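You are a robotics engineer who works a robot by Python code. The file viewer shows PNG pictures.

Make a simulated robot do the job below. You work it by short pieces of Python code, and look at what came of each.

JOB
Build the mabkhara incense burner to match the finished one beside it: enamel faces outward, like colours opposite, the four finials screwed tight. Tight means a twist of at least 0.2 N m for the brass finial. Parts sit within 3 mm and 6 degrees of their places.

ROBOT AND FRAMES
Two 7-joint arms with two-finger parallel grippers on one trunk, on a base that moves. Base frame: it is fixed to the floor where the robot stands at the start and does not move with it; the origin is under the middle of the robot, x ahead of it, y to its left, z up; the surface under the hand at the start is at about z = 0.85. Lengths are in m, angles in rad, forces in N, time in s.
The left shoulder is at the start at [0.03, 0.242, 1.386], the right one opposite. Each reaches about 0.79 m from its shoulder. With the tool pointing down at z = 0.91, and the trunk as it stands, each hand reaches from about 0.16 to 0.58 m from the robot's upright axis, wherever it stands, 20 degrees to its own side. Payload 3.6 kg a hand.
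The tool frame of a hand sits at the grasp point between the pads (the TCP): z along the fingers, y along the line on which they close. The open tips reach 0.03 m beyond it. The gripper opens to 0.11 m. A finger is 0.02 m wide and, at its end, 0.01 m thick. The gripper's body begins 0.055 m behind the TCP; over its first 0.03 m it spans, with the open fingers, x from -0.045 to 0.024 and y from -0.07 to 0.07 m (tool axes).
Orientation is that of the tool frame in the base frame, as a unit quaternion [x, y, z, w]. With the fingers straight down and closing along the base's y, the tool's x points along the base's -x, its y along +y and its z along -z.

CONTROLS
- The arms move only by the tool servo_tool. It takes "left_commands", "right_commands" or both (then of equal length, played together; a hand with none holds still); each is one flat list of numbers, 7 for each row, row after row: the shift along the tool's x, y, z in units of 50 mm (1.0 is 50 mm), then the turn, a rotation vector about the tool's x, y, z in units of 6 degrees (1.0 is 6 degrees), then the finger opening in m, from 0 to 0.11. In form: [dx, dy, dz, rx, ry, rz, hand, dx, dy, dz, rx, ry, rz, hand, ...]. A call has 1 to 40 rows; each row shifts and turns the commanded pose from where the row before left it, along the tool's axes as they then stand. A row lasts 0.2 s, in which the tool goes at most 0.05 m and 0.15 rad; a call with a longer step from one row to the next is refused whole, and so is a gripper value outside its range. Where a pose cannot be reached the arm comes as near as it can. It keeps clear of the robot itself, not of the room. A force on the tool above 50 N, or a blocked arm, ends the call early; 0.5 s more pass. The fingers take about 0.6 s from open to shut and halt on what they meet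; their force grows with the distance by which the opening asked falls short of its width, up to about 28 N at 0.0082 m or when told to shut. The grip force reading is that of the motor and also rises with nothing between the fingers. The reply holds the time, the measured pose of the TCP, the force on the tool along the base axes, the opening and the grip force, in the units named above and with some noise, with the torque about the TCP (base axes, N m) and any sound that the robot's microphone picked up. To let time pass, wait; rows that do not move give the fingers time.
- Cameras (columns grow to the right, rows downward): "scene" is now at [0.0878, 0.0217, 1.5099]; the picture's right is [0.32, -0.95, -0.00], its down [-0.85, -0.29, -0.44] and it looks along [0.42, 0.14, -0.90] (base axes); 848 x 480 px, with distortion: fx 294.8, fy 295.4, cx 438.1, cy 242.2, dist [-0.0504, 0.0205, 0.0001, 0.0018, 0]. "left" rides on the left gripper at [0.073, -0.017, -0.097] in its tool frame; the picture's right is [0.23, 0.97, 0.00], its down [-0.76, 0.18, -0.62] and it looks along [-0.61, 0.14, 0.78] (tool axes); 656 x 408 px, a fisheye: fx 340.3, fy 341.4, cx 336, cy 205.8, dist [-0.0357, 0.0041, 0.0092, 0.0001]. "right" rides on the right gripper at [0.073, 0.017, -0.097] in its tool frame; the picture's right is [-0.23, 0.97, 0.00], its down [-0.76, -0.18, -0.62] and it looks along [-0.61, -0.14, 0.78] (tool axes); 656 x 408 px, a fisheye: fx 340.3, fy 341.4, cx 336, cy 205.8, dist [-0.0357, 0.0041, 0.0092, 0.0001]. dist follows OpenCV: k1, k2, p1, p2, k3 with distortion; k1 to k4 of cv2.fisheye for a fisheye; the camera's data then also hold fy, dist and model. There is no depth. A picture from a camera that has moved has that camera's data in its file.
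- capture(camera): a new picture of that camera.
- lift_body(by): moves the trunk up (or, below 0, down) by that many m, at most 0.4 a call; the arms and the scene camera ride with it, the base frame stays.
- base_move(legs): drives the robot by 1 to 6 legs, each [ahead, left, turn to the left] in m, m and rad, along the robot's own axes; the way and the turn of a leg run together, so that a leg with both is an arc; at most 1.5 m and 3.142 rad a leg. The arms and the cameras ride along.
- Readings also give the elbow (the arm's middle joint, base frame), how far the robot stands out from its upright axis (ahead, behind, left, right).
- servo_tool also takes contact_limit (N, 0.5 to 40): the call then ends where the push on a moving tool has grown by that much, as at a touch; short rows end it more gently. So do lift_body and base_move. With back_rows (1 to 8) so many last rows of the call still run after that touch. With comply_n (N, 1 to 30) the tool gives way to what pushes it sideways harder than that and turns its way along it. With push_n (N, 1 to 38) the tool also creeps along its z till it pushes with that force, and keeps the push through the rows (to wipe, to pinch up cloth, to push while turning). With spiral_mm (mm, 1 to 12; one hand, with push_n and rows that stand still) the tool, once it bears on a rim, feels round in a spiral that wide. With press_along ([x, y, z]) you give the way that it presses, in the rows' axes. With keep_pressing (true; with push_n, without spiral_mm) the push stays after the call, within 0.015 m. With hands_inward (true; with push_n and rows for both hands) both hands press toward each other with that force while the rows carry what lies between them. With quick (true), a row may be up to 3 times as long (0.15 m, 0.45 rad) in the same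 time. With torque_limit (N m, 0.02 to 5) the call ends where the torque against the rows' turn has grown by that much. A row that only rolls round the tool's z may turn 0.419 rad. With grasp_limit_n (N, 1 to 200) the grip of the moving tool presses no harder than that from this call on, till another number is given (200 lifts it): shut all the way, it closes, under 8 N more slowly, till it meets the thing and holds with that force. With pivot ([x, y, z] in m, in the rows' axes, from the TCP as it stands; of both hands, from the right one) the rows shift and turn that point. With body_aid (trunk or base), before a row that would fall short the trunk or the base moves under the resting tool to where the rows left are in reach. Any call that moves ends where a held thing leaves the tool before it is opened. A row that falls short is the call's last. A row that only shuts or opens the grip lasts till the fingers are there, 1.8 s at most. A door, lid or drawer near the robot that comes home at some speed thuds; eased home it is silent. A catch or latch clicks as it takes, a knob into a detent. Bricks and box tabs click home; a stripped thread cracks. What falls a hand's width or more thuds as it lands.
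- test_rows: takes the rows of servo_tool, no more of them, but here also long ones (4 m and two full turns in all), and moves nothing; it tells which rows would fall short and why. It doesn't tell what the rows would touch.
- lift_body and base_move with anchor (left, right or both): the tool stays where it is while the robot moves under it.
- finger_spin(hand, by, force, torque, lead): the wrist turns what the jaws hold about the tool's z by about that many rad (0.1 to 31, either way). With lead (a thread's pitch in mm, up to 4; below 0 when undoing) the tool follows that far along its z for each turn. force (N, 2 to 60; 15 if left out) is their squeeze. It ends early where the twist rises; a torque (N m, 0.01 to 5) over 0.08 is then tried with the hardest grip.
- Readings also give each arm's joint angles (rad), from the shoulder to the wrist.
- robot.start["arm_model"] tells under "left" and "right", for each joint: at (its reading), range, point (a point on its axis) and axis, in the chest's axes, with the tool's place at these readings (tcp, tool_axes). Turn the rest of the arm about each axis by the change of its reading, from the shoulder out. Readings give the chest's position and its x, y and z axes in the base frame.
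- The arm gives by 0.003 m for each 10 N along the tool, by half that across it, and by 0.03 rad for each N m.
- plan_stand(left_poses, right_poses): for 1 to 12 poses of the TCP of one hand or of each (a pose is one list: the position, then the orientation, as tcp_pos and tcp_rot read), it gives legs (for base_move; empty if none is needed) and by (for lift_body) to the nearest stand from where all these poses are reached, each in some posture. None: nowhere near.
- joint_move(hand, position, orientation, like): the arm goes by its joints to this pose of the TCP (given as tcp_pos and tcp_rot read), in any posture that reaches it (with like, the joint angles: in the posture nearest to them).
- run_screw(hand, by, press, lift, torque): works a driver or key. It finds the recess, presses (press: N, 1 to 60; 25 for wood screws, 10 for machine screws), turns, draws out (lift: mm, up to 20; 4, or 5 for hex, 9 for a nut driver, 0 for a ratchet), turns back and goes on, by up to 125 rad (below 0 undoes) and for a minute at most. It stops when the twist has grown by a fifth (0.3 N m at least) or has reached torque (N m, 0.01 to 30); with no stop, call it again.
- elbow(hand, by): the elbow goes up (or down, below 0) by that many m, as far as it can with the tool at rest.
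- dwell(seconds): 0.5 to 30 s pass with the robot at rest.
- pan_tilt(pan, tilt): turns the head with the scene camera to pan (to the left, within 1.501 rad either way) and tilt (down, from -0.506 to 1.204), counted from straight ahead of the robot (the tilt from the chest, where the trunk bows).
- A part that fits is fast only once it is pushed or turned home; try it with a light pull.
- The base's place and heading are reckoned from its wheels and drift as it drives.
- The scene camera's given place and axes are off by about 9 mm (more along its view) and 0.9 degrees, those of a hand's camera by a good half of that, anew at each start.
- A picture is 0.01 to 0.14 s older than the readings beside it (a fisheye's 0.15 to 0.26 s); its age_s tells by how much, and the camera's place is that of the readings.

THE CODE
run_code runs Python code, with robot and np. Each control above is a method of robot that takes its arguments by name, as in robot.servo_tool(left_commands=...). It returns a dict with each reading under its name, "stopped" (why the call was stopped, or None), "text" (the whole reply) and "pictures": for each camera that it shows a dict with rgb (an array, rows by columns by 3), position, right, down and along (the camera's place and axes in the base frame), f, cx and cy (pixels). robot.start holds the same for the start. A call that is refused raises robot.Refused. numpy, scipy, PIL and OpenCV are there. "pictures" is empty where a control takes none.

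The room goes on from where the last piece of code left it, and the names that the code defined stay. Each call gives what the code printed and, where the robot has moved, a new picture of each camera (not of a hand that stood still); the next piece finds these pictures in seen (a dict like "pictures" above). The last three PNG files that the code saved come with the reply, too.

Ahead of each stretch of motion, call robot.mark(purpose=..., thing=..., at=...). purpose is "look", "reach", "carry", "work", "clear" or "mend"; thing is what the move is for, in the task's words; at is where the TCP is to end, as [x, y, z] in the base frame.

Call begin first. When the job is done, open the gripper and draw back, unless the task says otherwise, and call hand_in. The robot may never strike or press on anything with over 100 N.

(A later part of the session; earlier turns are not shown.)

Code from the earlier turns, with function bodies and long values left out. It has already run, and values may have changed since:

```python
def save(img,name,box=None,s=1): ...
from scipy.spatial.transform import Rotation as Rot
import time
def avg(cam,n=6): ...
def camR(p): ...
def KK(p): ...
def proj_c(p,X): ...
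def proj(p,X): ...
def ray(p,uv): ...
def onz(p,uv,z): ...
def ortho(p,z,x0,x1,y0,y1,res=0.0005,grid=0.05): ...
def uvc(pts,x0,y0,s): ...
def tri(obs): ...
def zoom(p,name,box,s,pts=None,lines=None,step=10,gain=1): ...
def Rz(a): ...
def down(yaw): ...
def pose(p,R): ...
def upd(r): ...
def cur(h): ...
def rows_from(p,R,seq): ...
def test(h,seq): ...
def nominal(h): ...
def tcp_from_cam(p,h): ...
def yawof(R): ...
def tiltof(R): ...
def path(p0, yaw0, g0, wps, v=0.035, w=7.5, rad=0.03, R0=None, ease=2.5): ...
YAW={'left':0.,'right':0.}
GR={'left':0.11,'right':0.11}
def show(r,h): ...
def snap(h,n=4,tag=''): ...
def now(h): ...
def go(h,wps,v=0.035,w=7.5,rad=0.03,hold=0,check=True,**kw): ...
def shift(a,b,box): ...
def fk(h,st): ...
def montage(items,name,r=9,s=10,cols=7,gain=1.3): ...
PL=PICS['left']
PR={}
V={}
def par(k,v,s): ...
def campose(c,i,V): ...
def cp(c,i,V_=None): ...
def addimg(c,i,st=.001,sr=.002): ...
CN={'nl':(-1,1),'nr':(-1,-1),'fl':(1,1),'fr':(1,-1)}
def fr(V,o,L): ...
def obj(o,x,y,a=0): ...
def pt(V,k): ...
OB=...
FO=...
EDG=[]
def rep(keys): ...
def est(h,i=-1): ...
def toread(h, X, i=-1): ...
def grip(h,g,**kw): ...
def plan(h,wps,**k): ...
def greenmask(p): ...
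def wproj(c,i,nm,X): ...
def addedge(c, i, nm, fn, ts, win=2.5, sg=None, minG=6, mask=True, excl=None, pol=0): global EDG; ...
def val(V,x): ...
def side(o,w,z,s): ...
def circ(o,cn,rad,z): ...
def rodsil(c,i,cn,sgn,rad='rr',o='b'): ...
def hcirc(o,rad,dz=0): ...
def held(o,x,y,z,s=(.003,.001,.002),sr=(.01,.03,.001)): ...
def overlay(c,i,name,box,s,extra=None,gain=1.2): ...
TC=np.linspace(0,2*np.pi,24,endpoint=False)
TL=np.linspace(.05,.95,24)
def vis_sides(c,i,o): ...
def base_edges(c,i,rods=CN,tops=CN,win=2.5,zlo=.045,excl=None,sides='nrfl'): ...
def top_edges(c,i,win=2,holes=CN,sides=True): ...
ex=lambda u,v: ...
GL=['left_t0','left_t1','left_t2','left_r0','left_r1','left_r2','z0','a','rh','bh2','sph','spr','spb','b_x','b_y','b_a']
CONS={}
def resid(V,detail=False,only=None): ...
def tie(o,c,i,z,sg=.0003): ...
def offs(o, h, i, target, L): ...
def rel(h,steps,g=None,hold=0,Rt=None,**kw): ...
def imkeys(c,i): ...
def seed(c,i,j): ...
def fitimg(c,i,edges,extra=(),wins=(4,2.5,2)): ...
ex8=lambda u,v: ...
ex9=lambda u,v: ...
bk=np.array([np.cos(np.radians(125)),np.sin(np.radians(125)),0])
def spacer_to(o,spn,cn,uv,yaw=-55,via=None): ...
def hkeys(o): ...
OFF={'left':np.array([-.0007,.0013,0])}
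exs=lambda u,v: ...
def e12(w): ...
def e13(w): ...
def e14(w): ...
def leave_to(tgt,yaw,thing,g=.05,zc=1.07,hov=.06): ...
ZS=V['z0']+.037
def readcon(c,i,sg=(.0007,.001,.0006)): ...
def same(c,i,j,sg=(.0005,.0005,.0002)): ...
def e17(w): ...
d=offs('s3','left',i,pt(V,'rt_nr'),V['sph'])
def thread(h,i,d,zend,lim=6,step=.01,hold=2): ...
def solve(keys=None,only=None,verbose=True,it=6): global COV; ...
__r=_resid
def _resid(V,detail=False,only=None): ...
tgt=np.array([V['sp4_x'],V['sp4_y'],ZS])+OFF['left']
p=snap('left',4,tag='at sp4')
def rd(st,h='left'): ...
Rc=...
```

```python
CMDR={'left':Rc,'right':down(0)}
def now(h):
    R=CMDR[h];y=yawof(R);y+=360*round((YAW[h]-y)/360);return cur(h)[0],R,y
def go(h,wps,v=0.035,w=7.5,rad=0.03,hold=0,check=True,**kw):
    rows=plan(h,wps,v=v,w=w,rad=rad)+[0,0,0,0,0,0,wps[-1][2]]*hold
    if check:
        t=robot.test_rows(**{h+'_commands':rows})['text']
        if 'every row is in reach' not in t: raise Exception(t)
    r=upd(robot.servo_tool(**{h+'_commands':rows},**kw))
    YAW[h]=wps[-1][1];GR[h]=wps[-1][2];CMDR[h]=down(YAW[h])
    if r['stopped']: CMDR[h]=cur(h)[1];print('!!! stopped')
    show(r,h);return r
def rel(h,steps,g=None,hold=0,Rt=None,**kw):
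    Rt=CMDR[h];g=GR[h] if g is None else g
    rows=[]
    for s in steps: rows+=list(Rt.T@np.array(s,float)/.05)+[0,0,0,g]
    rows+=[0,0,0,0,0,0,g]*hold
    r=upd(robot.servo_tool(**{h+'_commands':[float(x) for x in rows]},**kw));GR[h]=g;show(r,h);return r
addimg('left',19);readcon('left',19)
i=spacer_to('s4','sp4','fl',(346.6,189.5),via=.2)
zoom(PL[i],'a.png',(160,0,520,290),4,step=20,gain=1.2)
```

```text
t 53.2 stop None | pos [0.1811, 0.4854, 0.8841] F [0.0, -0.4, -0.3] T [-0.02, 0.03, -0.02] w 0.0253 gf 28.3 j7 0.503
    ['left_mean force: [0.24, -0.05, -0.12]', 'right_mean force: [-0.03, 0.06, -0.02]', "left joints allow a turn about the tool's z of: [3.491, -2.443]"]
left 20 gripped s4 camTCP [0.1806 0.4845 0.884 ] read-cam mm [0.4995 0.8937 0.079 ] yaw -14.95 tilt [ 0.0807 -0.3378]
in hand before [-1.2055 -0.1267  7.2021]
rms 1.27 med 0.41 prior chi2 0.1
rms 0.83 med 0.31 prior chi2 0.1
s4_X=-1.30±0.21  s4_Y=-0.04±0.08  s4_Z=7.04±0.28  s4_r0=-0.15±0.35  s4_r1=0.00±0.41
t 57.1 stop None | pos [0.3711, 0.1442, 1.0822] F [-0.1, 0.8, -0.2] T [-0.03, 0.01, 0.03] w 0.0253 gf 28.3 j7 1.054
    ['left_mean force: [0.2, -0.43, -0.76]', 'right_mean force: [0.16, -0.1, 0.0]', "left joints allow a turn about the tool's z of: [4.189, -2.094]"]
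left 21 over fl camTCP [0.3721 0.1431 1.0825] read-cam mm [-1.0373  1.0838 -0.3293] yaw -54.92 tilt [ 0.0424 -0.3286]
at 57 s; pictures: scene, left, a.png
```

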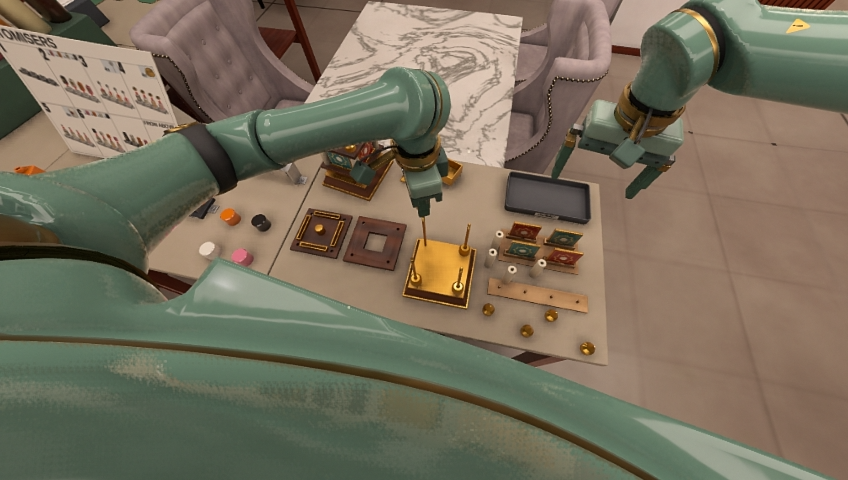

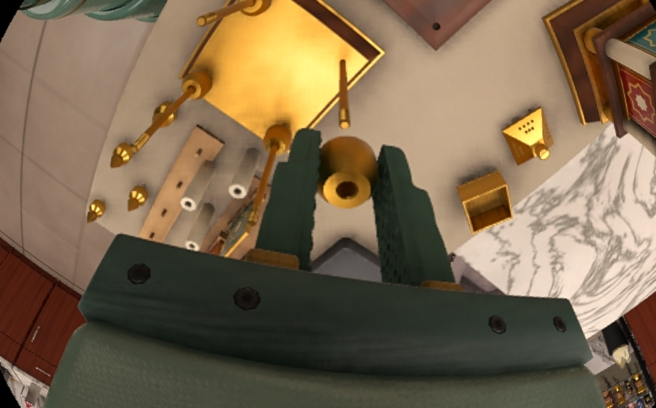

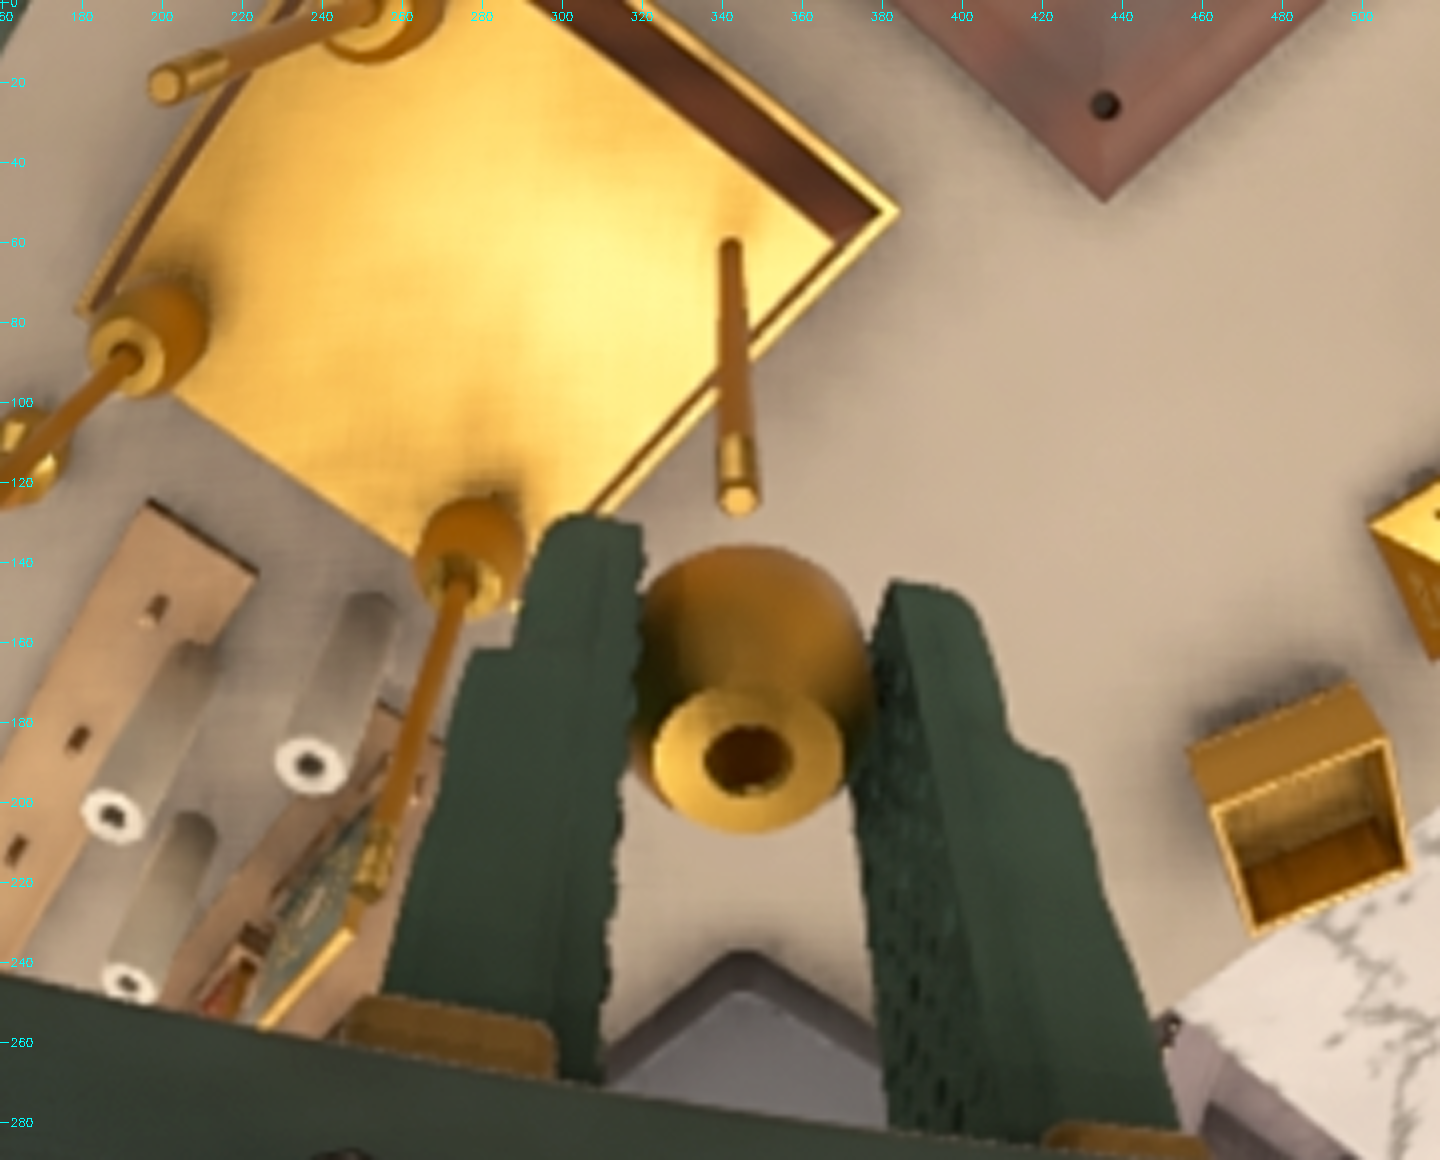

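```python
readcon('left',20);same('left',19,20)
i=21;addimg('left',i,.001,.002);readcon('left',i)
OB[('left',i)]={'rt_fl':(344,124),'rt_nl':(201,21),'rt_fr':(251.5,222.5),'th_fr':(435.6,25.7)}
solve(imkeys('left',i),only={('left',i)})
def e21(w):
    base_edges('left',i,tops=['fl','nl'],rods=['fr','nl','fl'],excl=lambda u,v:(310<u<385 and 132<v<210) or (260<u<295 and 120<v<156) or (178<u<215 and 66<v<102) or (235<u<275 and v<18),sides='lr',win=w)
    addedge('left',i,'b1f',side('b','bs','bh1','f'),TL,1.5,excl=lambda u,v:abs(u-343)<8 or u<300)
    addedge('left',i,'Hs4o',hcirc('s4','spr'),TC,2,mask=False);addedge('left',i,'Hs4i',hcirc('s4','spb'),TC,2,mask=False)
    top_edges('left',i,holes=['fr'])
fitimg('left',i,e21,wins=(3,2,2))
t0=time.time();solve();print(time.time()-t0)
rep(GL+hkeys('s4'))
overlay('left',i,'a.png',(170,0,500,240),4)
d=offs('s4','left',i,pt(V,'rt_fl'),V['sph']);print(d*1000,est('left',i)[1].T@d*1000)
assert np.abs(d[:2]).max()<.004
r=thread('left',21,d-[.0003,0.0001,0],.9695)
p=snap('left',4,tag='down fl')
zoom(p,'b.png',(150,0,560,290),3,step=20,gain=1.2)
```

```text
rms 0.85 med 0.69 prior chi2 0.9
rms 0.77 med 0.29 prior chi2 2.3
rms 0.78 med 0.29 prior chi2 2.3
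left#21_t0=-0.75±0.11  left#21_t1=0.19±0.10  left#21_t2=1.22±0.16  left#21_r0=0.02±0.03  left#21_r1=0.01±0.04  left#21_r2=-0.05±0.04
T [ 371.3878  143.3077 1083.7504] read-T [-0.2878  0.8923 -1.5504]
rms 0.58 med 0.26 prior chi2 52.1
5.703878164291382
left_t0=-0.23±0.35  left_t1=-3.72±0.18  left_t2=-0.92±0.62  left_r0=0.21±0.04  left_r1=-0.45±0.04  left_r2=0.16±0.08  z0=851.08±0.80  a=45.93±0.06  rh=168.43±0.41  bh2=39.24±0.40  sph=25.72±0.70  spr=8.99±0.05  spb=4.22±0.03  b_x=331.75±0.42  b_y=90.67±0.38  b_a=7.35±0.08  s4_X=-0.94±0.45  s4_Y=-0.14±0.15  s4_Z=6.55±0.61  s4_r0=-0.12±0.34  s4_r1=0.22±0.40
[ -0.3438  -0.2702 -31.7726] [ 0.1245 -0.3547 31.7734]
t 60.3 stop stopped in row 9 (left hand): the force on the tool changed by as much as was asked; the commanded pose now lies on the row's line, as far along as the tool got | pos [0.3696, 0.1435, 1.0351] F [-0.9, 0.5, -0.1] T [-0.03, 0.02, 0.01] w 0.0253 gf 27.4 j7 0.922
    ["left joints allow a turn about the tool's z of: [4.014, -2.094]", "stopped in row 9 (left hand): the force on the tool changed by as much as was asked; the commanded pose now lies on the row's line, as far along as the tool got"]
moved [ -1.5  -0.7 -47.1] asked [  -0.6438   -0.3702 -114.0347]
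left 22 down fl camTCP [0.3709 0.1439 1.0343] read-cam mm [-1.284  -0.372   0.8286] yaw -54.83 tilt [ 0.0258 -0.1676]
at 60 s; pictures: scene, left, a.png, b.png
```

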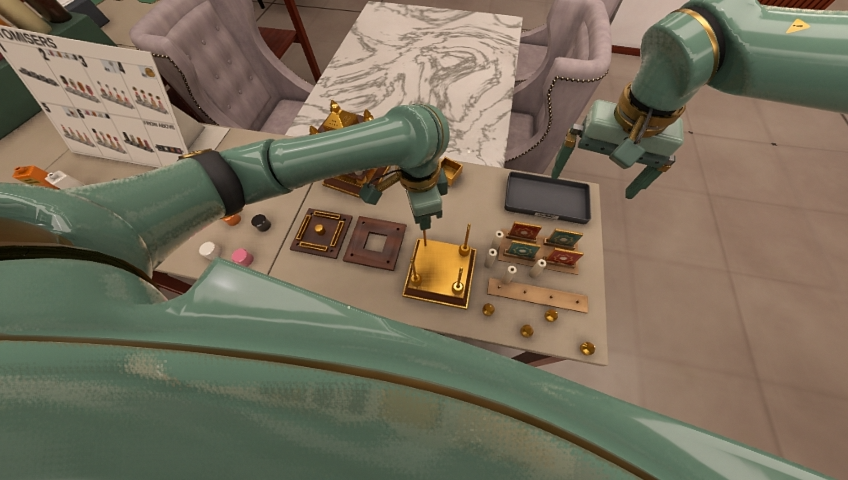

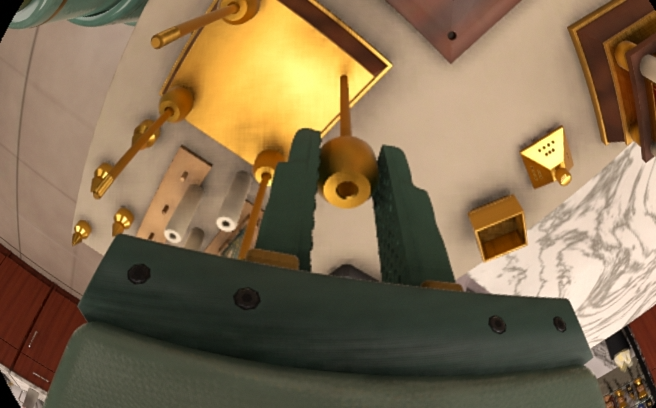

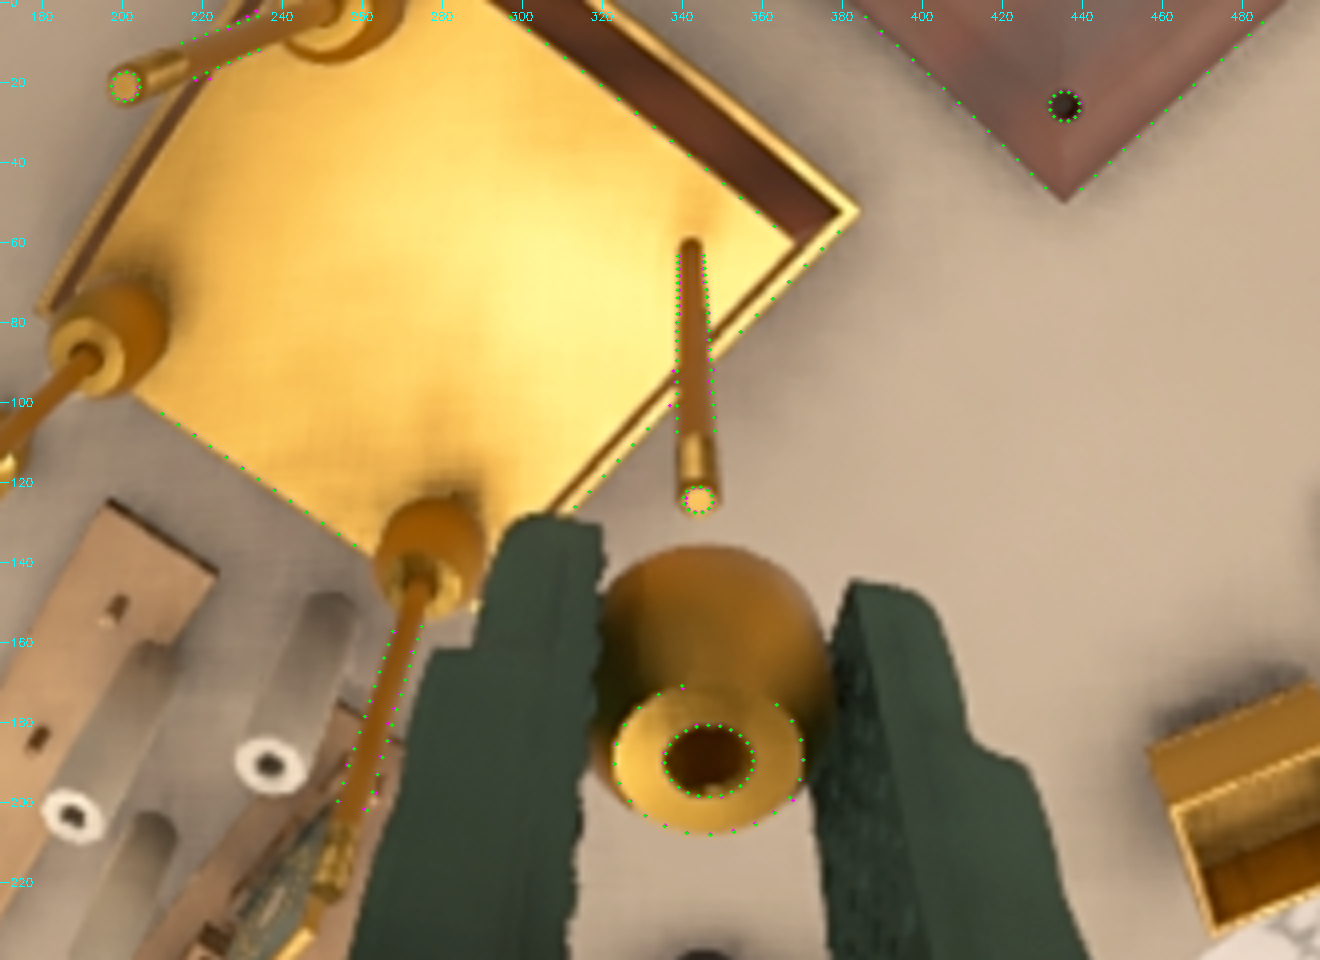

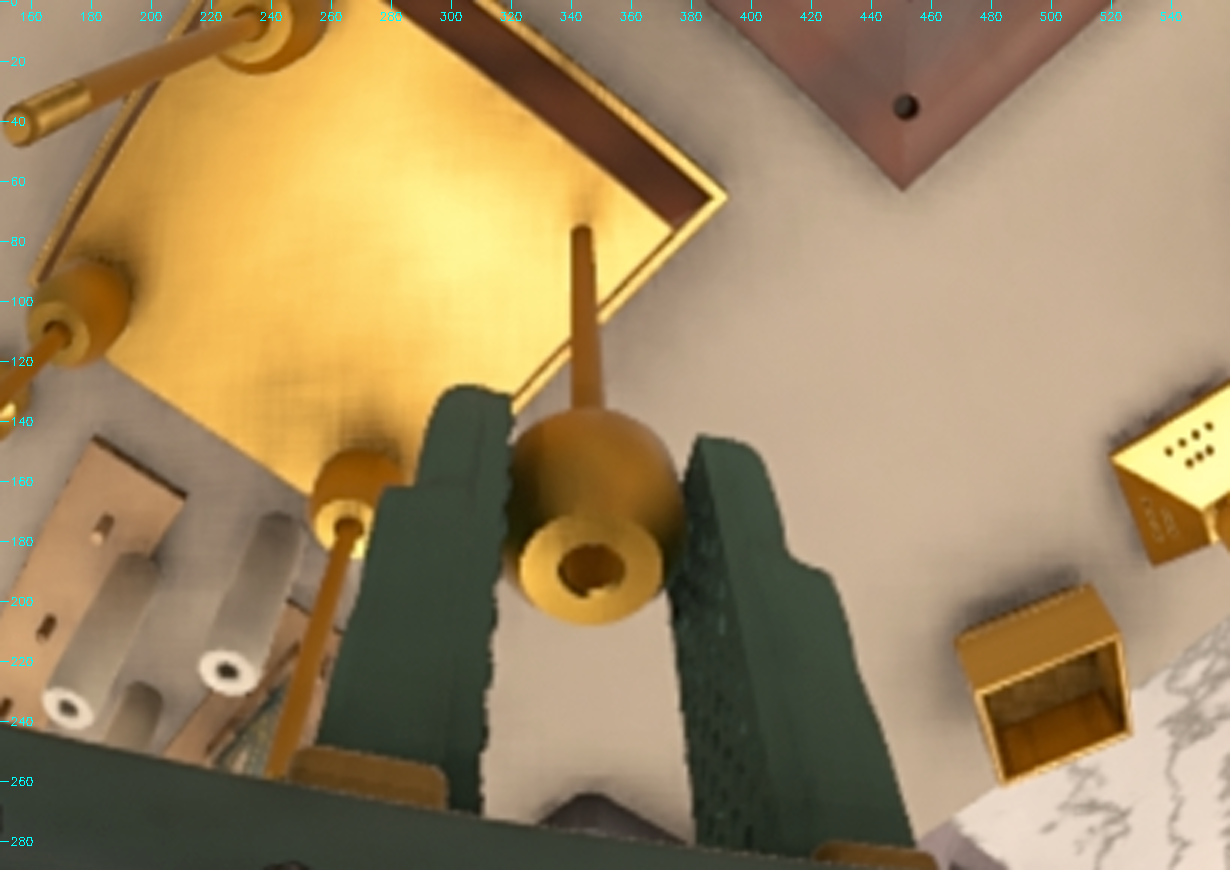

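```python
i=22;addimg('left',i,.001,.002);readcon('left',i)
OB[('left',i)]={'rt_nl':(156.3,41.5),'th_fr':(451.5,35)}
solve(imkeys('left',i),only={('left',i)})
def e22(w):
    base_edges('left',i,tops=['nl'],rods=['fr','nl','fl'],excl=lambda u,v:(310<u<385 and 132<v<210) or (250<u<290 and 146<v<188) or (155<u<197 and 82<v<125) or (218<u<262 and v<28),sides='lr',win=w)
    addedge('left',i,'b1f',side('b','bs','bh1','f'),TL,1.5,excl=lambda u,v:abs(u-345)<8 or u<320)
    addedge('left',i,'Hs4o',hcirc('s4','spr'),TC,2,mask=False);addedge('left',i,'Hs4i',hcirc('s4','spb'),TC,2,mask=False)
    top_edges('left',i,holes=['fr'])
fitimg('left',i,e22,wins=(3,2,2))
d=offs('s4','left',i,pt(V,'rt_fl'),V['sph']);print(d*1000,est('left',i)[1].T@d*1000)
print([x for x in resid(V,True,only={('left',i)}) if x[2][0]=='H'])
```

```text
rms 0.49 med 0.29 prior chi2 3.4
rms 0.6 med 0.28 prior chi2 4.8
rms 0.6 med 0.28 prior chi2 4.7
left#22_t0=0.30±0.09  left#22_t1=-1.10±0.08  left#22_t2=1.05±0.14  left#22_r0=-0.14±0.03  left#22_r1=0.01±0.05  left#22_r2=-0.10±0.04
T [ 371.1889  142.768  1035.324 ] read-T [-1.5889  0.732  -0.224 ]
[-0.1837  0.2504 16.4381] [  0.2355  -0.0545 -16.4393]
[('left', 22, 'Hs4o', array([ 0.0143,  0.3427, 21.    ])), ('left', 22, 'Hs4i', array([ 0.1174,  0.1685, 23.    ]))]
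at 60 s; pictures: none, as the robot has not moved
```

```python
T,Rt=est('left',22);p0=cur('left')[0]
steps=[[-.0003,.0004,-.001],[0,0,-.002],[0,0,-.003],[0,0,-.004]]+[[0,0,-(T[2]-.9695-.01)/6]]*6
r=rel('left',steps,contact_limit=7,hold=2)
print((cur('left')[0]-p0)*1000)
p=snap('left',4,tag='down fl')
zoom(p,'a.png',(150,0,560,290),3,step=20,gain=1.2)
zoom(PL[10],'b.png',(440,40,656,310),5,step=20,gain=1.3)
```

```text
t 64.0 stop None | pos [0.3693, 0.1433, 0.9696] F [0.4, 0.0, -1.2] T [-0.02, -0.01, -0.02] w 0.0253 gf 27.9 j7 0.724
    ['left_mean force: [0.28, 0.61, -0.76]', 'right_mean force: [-0.04, -0.03, -0.51]', "left joints allow a turn about the tool's z of: [3.665, -2.269]"]
[ -0.3  -0.2 -65.5]
left 23 down fl camTCP [0.3709 0.1426 0.9697] read-cam mm [-1.5524  0.6529 -0.122 ] yaw -54.96 tilt [ 0.0748 -0.284 ]
at 64 s; pictures: scene, left, a.png, b.png
```

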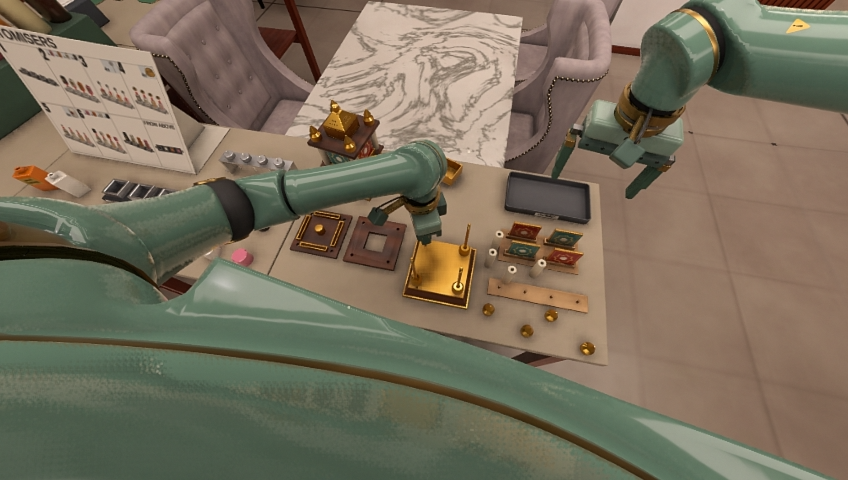

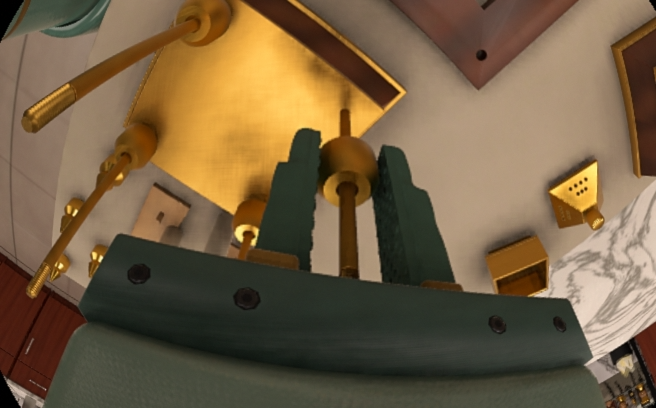

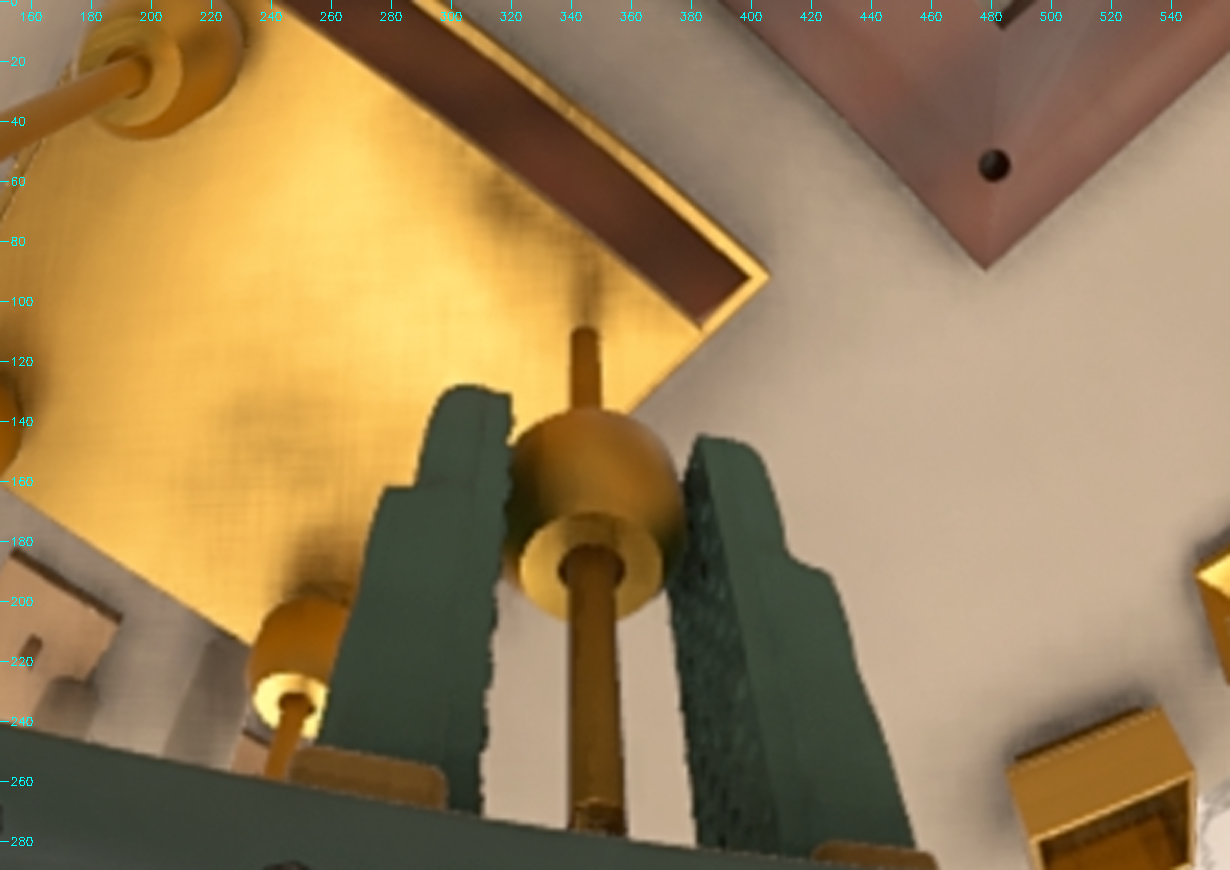

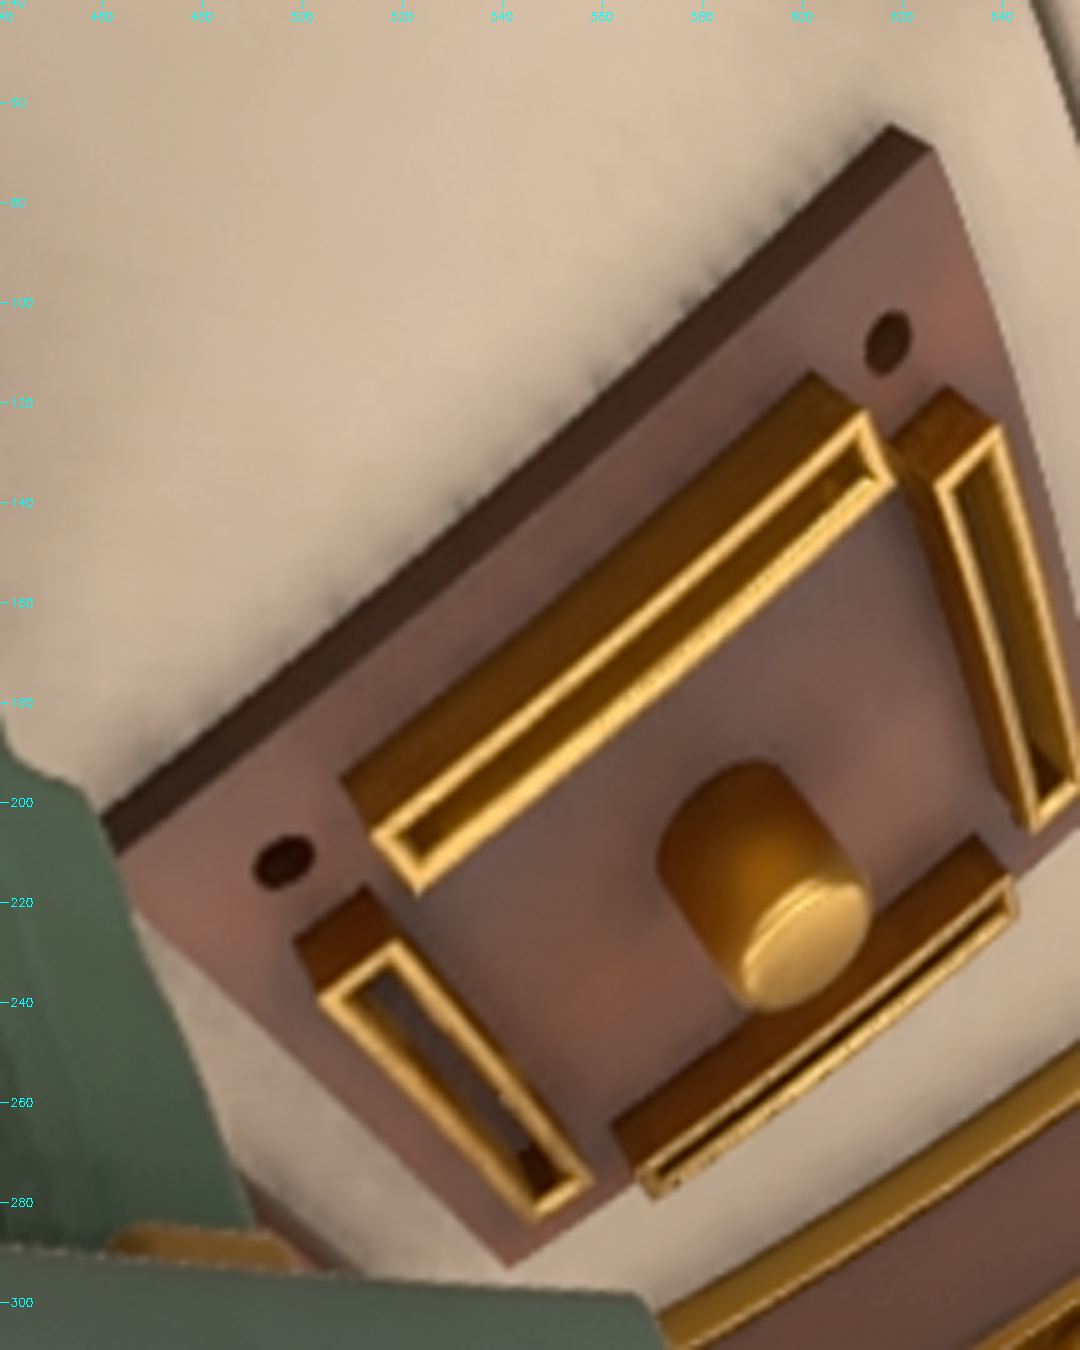

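```python
for k,v in dict(sl=.036,so=.0515,si=.0405,sh=.019,sw=.002,kr=.01,kh=.03).items(): par(k,v,.005)
ROT={'n':180,'r':-90,'f':0,'l':90}
def slotpt(V,o,s,rad,tan,z): return fr(V,o,Rz(ROT[s])@np.array([rad,tan,z]))[0]
_pt=pt
def pt(V,k):
    if k.startswith('sl_'):
        _,s,a,b,z=k.split('_');return slotpt(V,'f',s,V['so' if a=='o' else 'si'],V['sl']*(1 if b=='p' else -1),V['sh'] if z=='t' else V['ft'])
    if k=='knob': return fr(V,'f',[0,0,V['kh']])[0]
    return _pt(V,k)
addimg('left',10);readcon('left',10);same('left',10,11)
u=lambda a:tuple(uvc(a,440,40,5)[0])
OB[('left',10)]={'fh_nr':u((284,862)),'fh_nl':u((888,343)),'sl_n_o_p_t':u((370,835)),'sl_n_i_p_t':u((418,895)),'sl_n_o_m_t':u((865,410)),'sl_n_i_m_t':u((896,480)),'sl_n_o_p_b':u((340,778)),'sl_n_o_m_b':u((812,370)),'knob':u((806,945)),
 'fb_nl':u((890,124)),'f_nl':u((934,150)),'f_fr':u((511,1268)),'sl_r_o_m_t':u((318,997)),'sl_r_i_m_t':u((396,938)),'sl_r_o_p_t':u((535,1222)),'sl_r_i_p_t':u((593,1182)),'sl_l_i_p_t':u((935,485)),'sl_l_o_p_t':u((1000,425)),'sp2':(341.3,176.7)}
OB[('left',2)]['knob']=(628.3,117.8);OB[('scene',0)]['knob']=(318.7,227.5)
solve()
def slotside(o,s,which,inset=0):
    R=Rz(ROT[s])
    def f(V,t):
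        w=V['sw']*inset;sl=V['sl']-w;so=V['so']-w;si=V['si']+w
        a,b={'o':((so,-sl),(so,sl)),'i':((si,sl),(si,-sl)),'p':((so,sl),(si,sl)),'m':((si,-sl),(so,-sl))}[which]
        a=np.array(a);b=np.array(b)
        return fr(V,o,np.c_[a+(b-a)*t[:,None],np.full(len(t),V['sh'])]@R.T)
    return f
def floor_edges(c,i,win=2,holes=CN,slots='nrfl',sides='nrfl',knob=True,o='f',excl=None):
    for s in sides: addedge(c,i,'f'+s,side(o,'fs','ft',s),TL,win,excl=excl)
    for k in holes: addedge(c,i,'fh'+k,circ(o,k,'fhr','ft'),TC[::2],min(win,2),sg=.25,excl=excl)
    for s in slots:
        for wh in 'oipm':
            for ins in(0,1):
                addedge(c,i,f'sl{s}{wh}{ins}',slotside(o,s,wh,ins),TL[::2] if wh in'oi' else np.array([.3,.4,.5,.6,.7]),min(win,1.5),excl=excl,sg=.4)
    if knob: addedge(c,i,'knob',circ(o,None,'kr','kh'),TC,win,excl=excl)
for n in range(2):
    floor_edges('left',10,holes=['nl','nr'],slots='nrl',sides='nrl');floor_edges('left',2,holes=['nl','nr'],slots='nr',sides='nr')
    solve()
rep(['f_x','f_y','f_a','fs','ft','fhr','sl','so','si','sh','sw','kr','kh','thr','ts','tt','tq','mth'])
overlay('left',10,'a.png',(440,40,656,310),5)
```

```text
rms 0.58 med 0.26 prior chi2 58.9
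rms 0.61 med 0.26 prior chi2 59.7
rms 0.6 med 0.26 prior chi2 60.5
f_x=335.32±0.48  f_y=413.56±0.37  f_a=7.42±0.09  fs=61.99±0.09  ft=7.00±0.29  fhr=3.75±0.05  sl=35.28±0.06  so=51.55±0.09  si=40.43±0.08  sh=16.69±0.28  sw=2.19±0.05  kr=9.59±0.10  kh=28.42±0.30  thr=3.72±0.02  ts=63.97±0.07  tt=9.20±0.31  tq=24.33±0.19  mth=154.77±0.90
at 64 s; pictures: a.png
```

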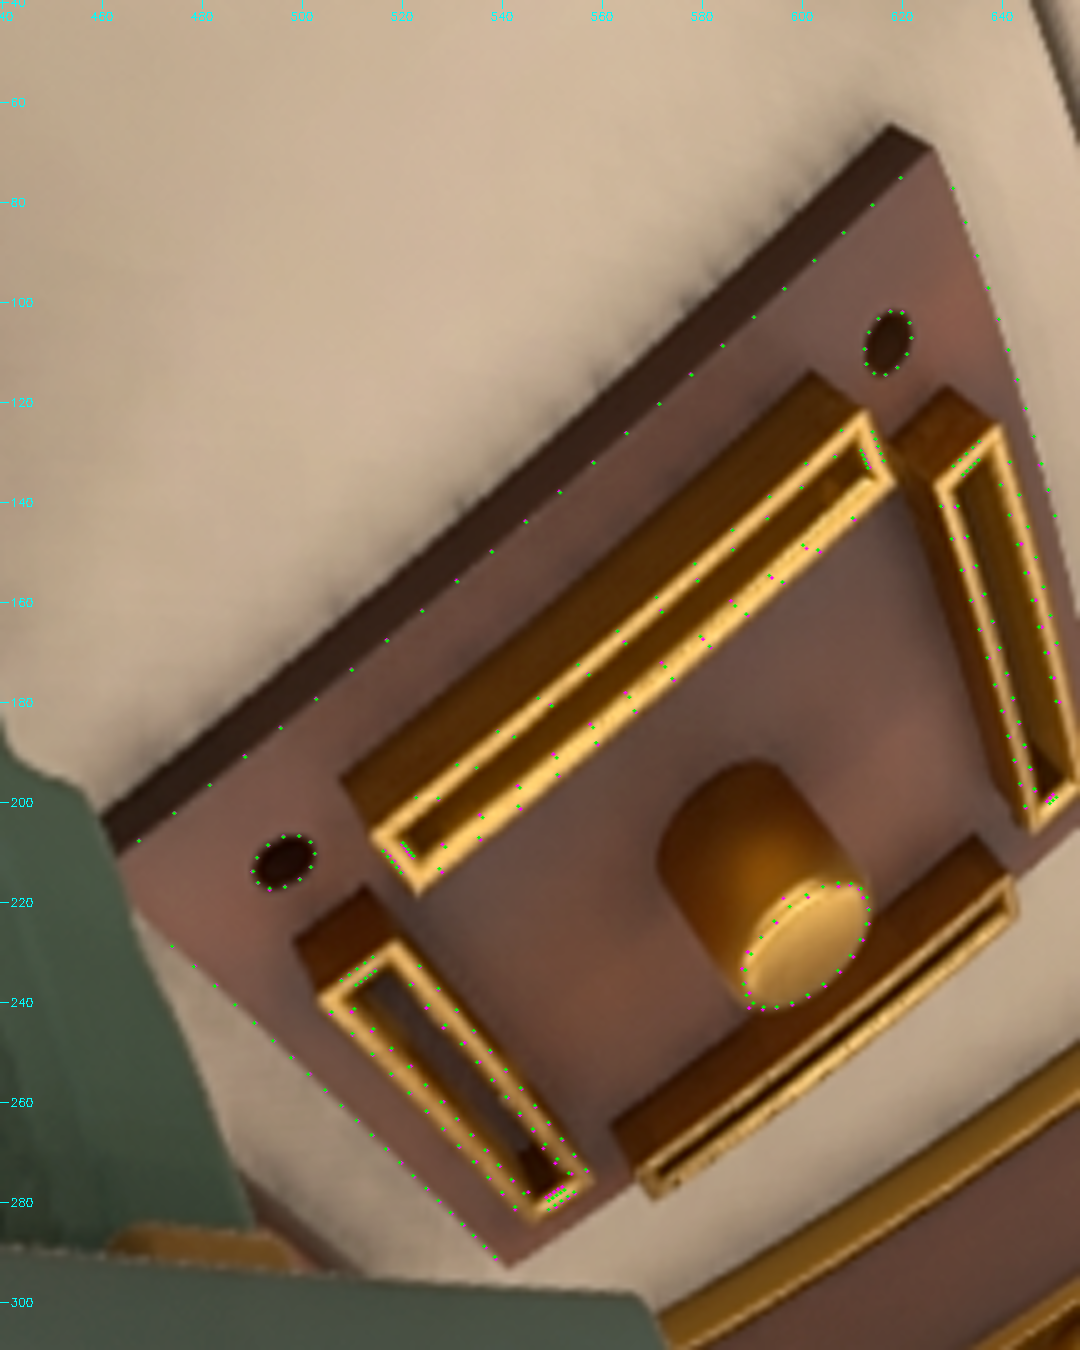

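```python
yf=float(np.degrees(V['f_a']))
tgt=fr(V,'f',[-.005,0,.041])[0]+OFF['left'];print(tgt,yf)
p0=cur('left')[0]
robot.mark(purpose='clear',thing='brass spacer',at=list(map(float,p0)))
grip('left',0.05)
robot.mark(purpose='reach',thing='floor plate',at=list(map(float,tgt)))
r=go('left',[(p0+bk*.045+[0,0,.015],-55,.05),(tgt+[0,0,.06],yf,.042),(tgt,yf,.042)],hold=2,rad=.04)
p=snap('left',4,tag='at floor')
zoom(p,'a.png',(150,0,560,300),3,step=20,gain=1.3)
```

```text
[0.3297 0.4142 0.892 ] 7.4225357567183154
t 64.7 stop None | pos [0.3691, 0.143, 0.9697] F [0.0, 0.2, -0.4] T [0.01, 0.0, 0.01] w 0.0501 gf 0.0 j7 0.726
    ['left_mean force: [-0.14, -0.08, -0.19]', 'right_mean force: [-0.23, 0.06, 0.57]', "left joints allow a turn about the tool's z of: [3.665, -2.269]"]
t 67.8 stop None | pos [0.3302, 0.4152, 0.8902] F [0.5, -0.3, 0.7] T [0.0, -0.01, 0.06] w 0.0418 gf 0.1 j7 0.932
    ['left_mean force: [0.08, 0.13, -0.32]', 'right_mean force: [0.41, 0.64, -0.02]', "left joints allow a turn about the tool's z of: [3.84, -2.094]"]
left 24 at floor camTCP [0.3304 0.4132 0.8894] read-cam mm [-0.233   1.9743  0.7541] yaw 7.37 tilt [-0.1151 -0.4712]
at 68 s; pictures: scene, left, a.png
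```

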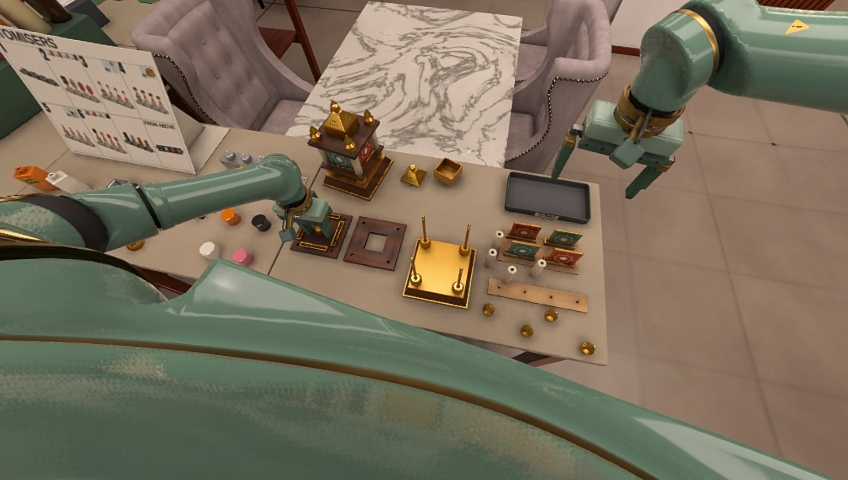

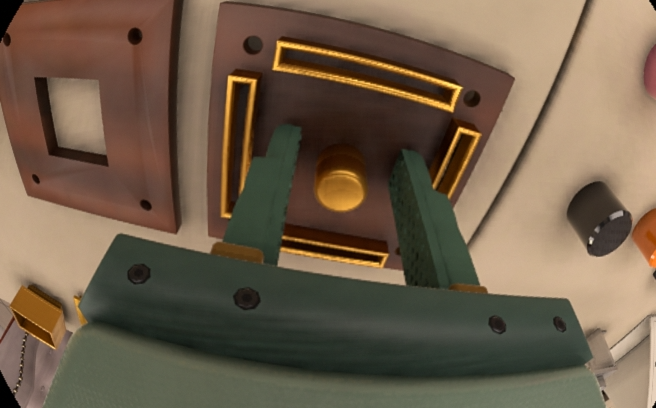

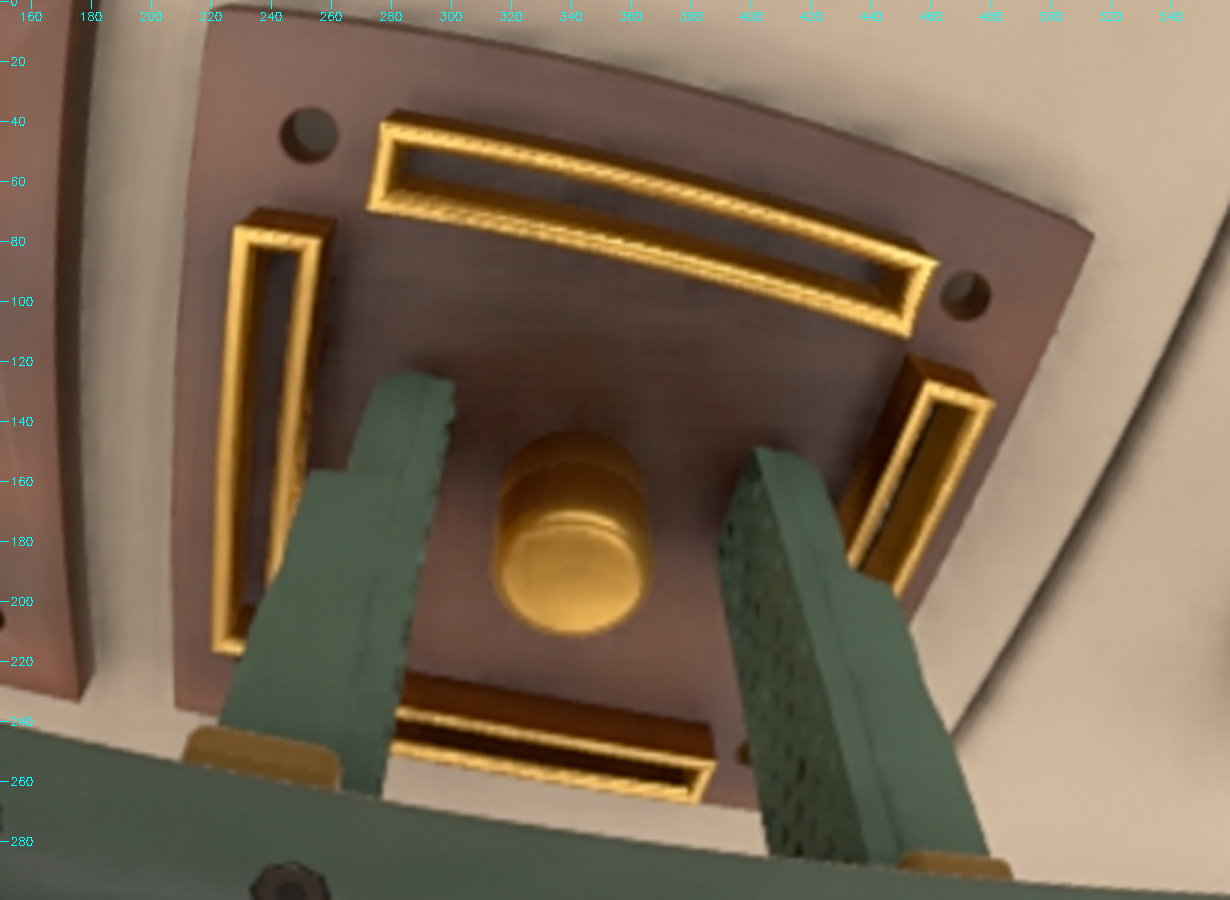

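```python
i=24;addimg('left',i,.001,.002);readcon('left',i)
OB[('left',i)]={'fh_nr':(252.3,44.5),'fh_nl':(471.3,98),'th_nl':(135,35.7),'th_fl':(146,204.8),'th_fr':(35.7,178.3)}
solve(imkeys('left',i),only={('left',i)})
fitimg('left',i,lambda w:(floor_edges('left',i,holes=['nl','nr'],sides='nrl',win=w,knob=False),top_edges('left',i,win=w)),wins=(2,2))
solve();rep(GL+['f_x','f_y','f_a','fs','ft','fhr','sl','so','si','sh','sw','kr','kh','tt']+imkeys('left',i))
T,Rt=est('left',i);print(Rt.T@(pt(V,'knob')-T)*1000,tiltof(Rt),yawof(Rt),T)
overlay('left',i,'a.png',(0,0,560,290),2)
grip('left',0.0)
p=snap('left',4,tag='gripped floor')
zoom(p,'b.png',(150,0,560,300),3,step=20,gain=1.3)
```

```text
rms 0.54 med 0.37 prior chi2 1.9
rms 1.01 med 0.6 prior chi2 2.7
rms 1.04 med 0.62 prior chi2 2.9
left#24_t0=-0.25±0.03  left#24_t1=1.37±0.03  left#24_t2=-0.08±0.05  left#24_r0=-0.07±0.03  left#24_r1=0.08±0.04  left#24_r2=0.04±0.02
T [330.1856 414.5967 889.3623] read-T [0.0144 0.6033 0.8377]
rms 0.63 med 0.28 prior chi2 63.4
left_t0=-0.12±0.31  left_t1=-3.58±0.16  left_t2=-1.08±0.55  left_r0=0.23±0.04  left_r1=-0.47±0.04  left_r2=0.24±0.07  z0=850.92±0.69  a=45.93±0.05  rh=168.67±0.33  bh2=39.40±0.32  sph=25.62±0.52  spr=9.03±0.04  spb=4.25±0.03  b_x=331.66±0.39  b_y=90.80±0.35  b_a=7.26±0.06  f_x=335.58±0.44  f_y=413.41±0.34  f_a=7.40±0.07  fs=62.09±0.08  ft=6.86±0.27  fhr=3.86±0.03  sl=35.20±0.05  so=51.51±0.07  si=40.54±0.06  sh=16.67±0.27  sw=2.00±0.03  kr=9.60±0.10  kh=28.38±0.29  tt=9.23±0.28  left#24_t0=-0.15±0.35  left#24_t1=1.12±0.38  left#24_t2=0.10±0.29  left#24_r0=-0.06±0.05  left#24_r1=0.08±0.05  left#24_r2=0.07±0.05
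[-5.176  -1.526  10.2414] [-0.1942 -0.5354] 7.438880840465277 [0.3303 0.4143 0.8895]
t 68.6 stop None | pos [0.3301, 0.4149, 0.8907] F [-0.3, 0.1, 0.9] T [0.04, -0.02, 0.03] w 0.0209 gf 27.5 j7 0.934
    ['left_mean force: [-0.41, -0.05, 0.2]', 'right_mean force: [-0.22, -0.01, 0.09]', "left joints allow a turn about the tool's z of: [3.84, -2.094]"]
left 25 gripped floor camTCP [0.3303 0.413  0.8899] read-cam mm [-0.2157  1.945   0.7588] yaw 7.33 tilt [-0.1353 -0.4271]
at 69 s; pictures: scene, left, a.png, b.png
```

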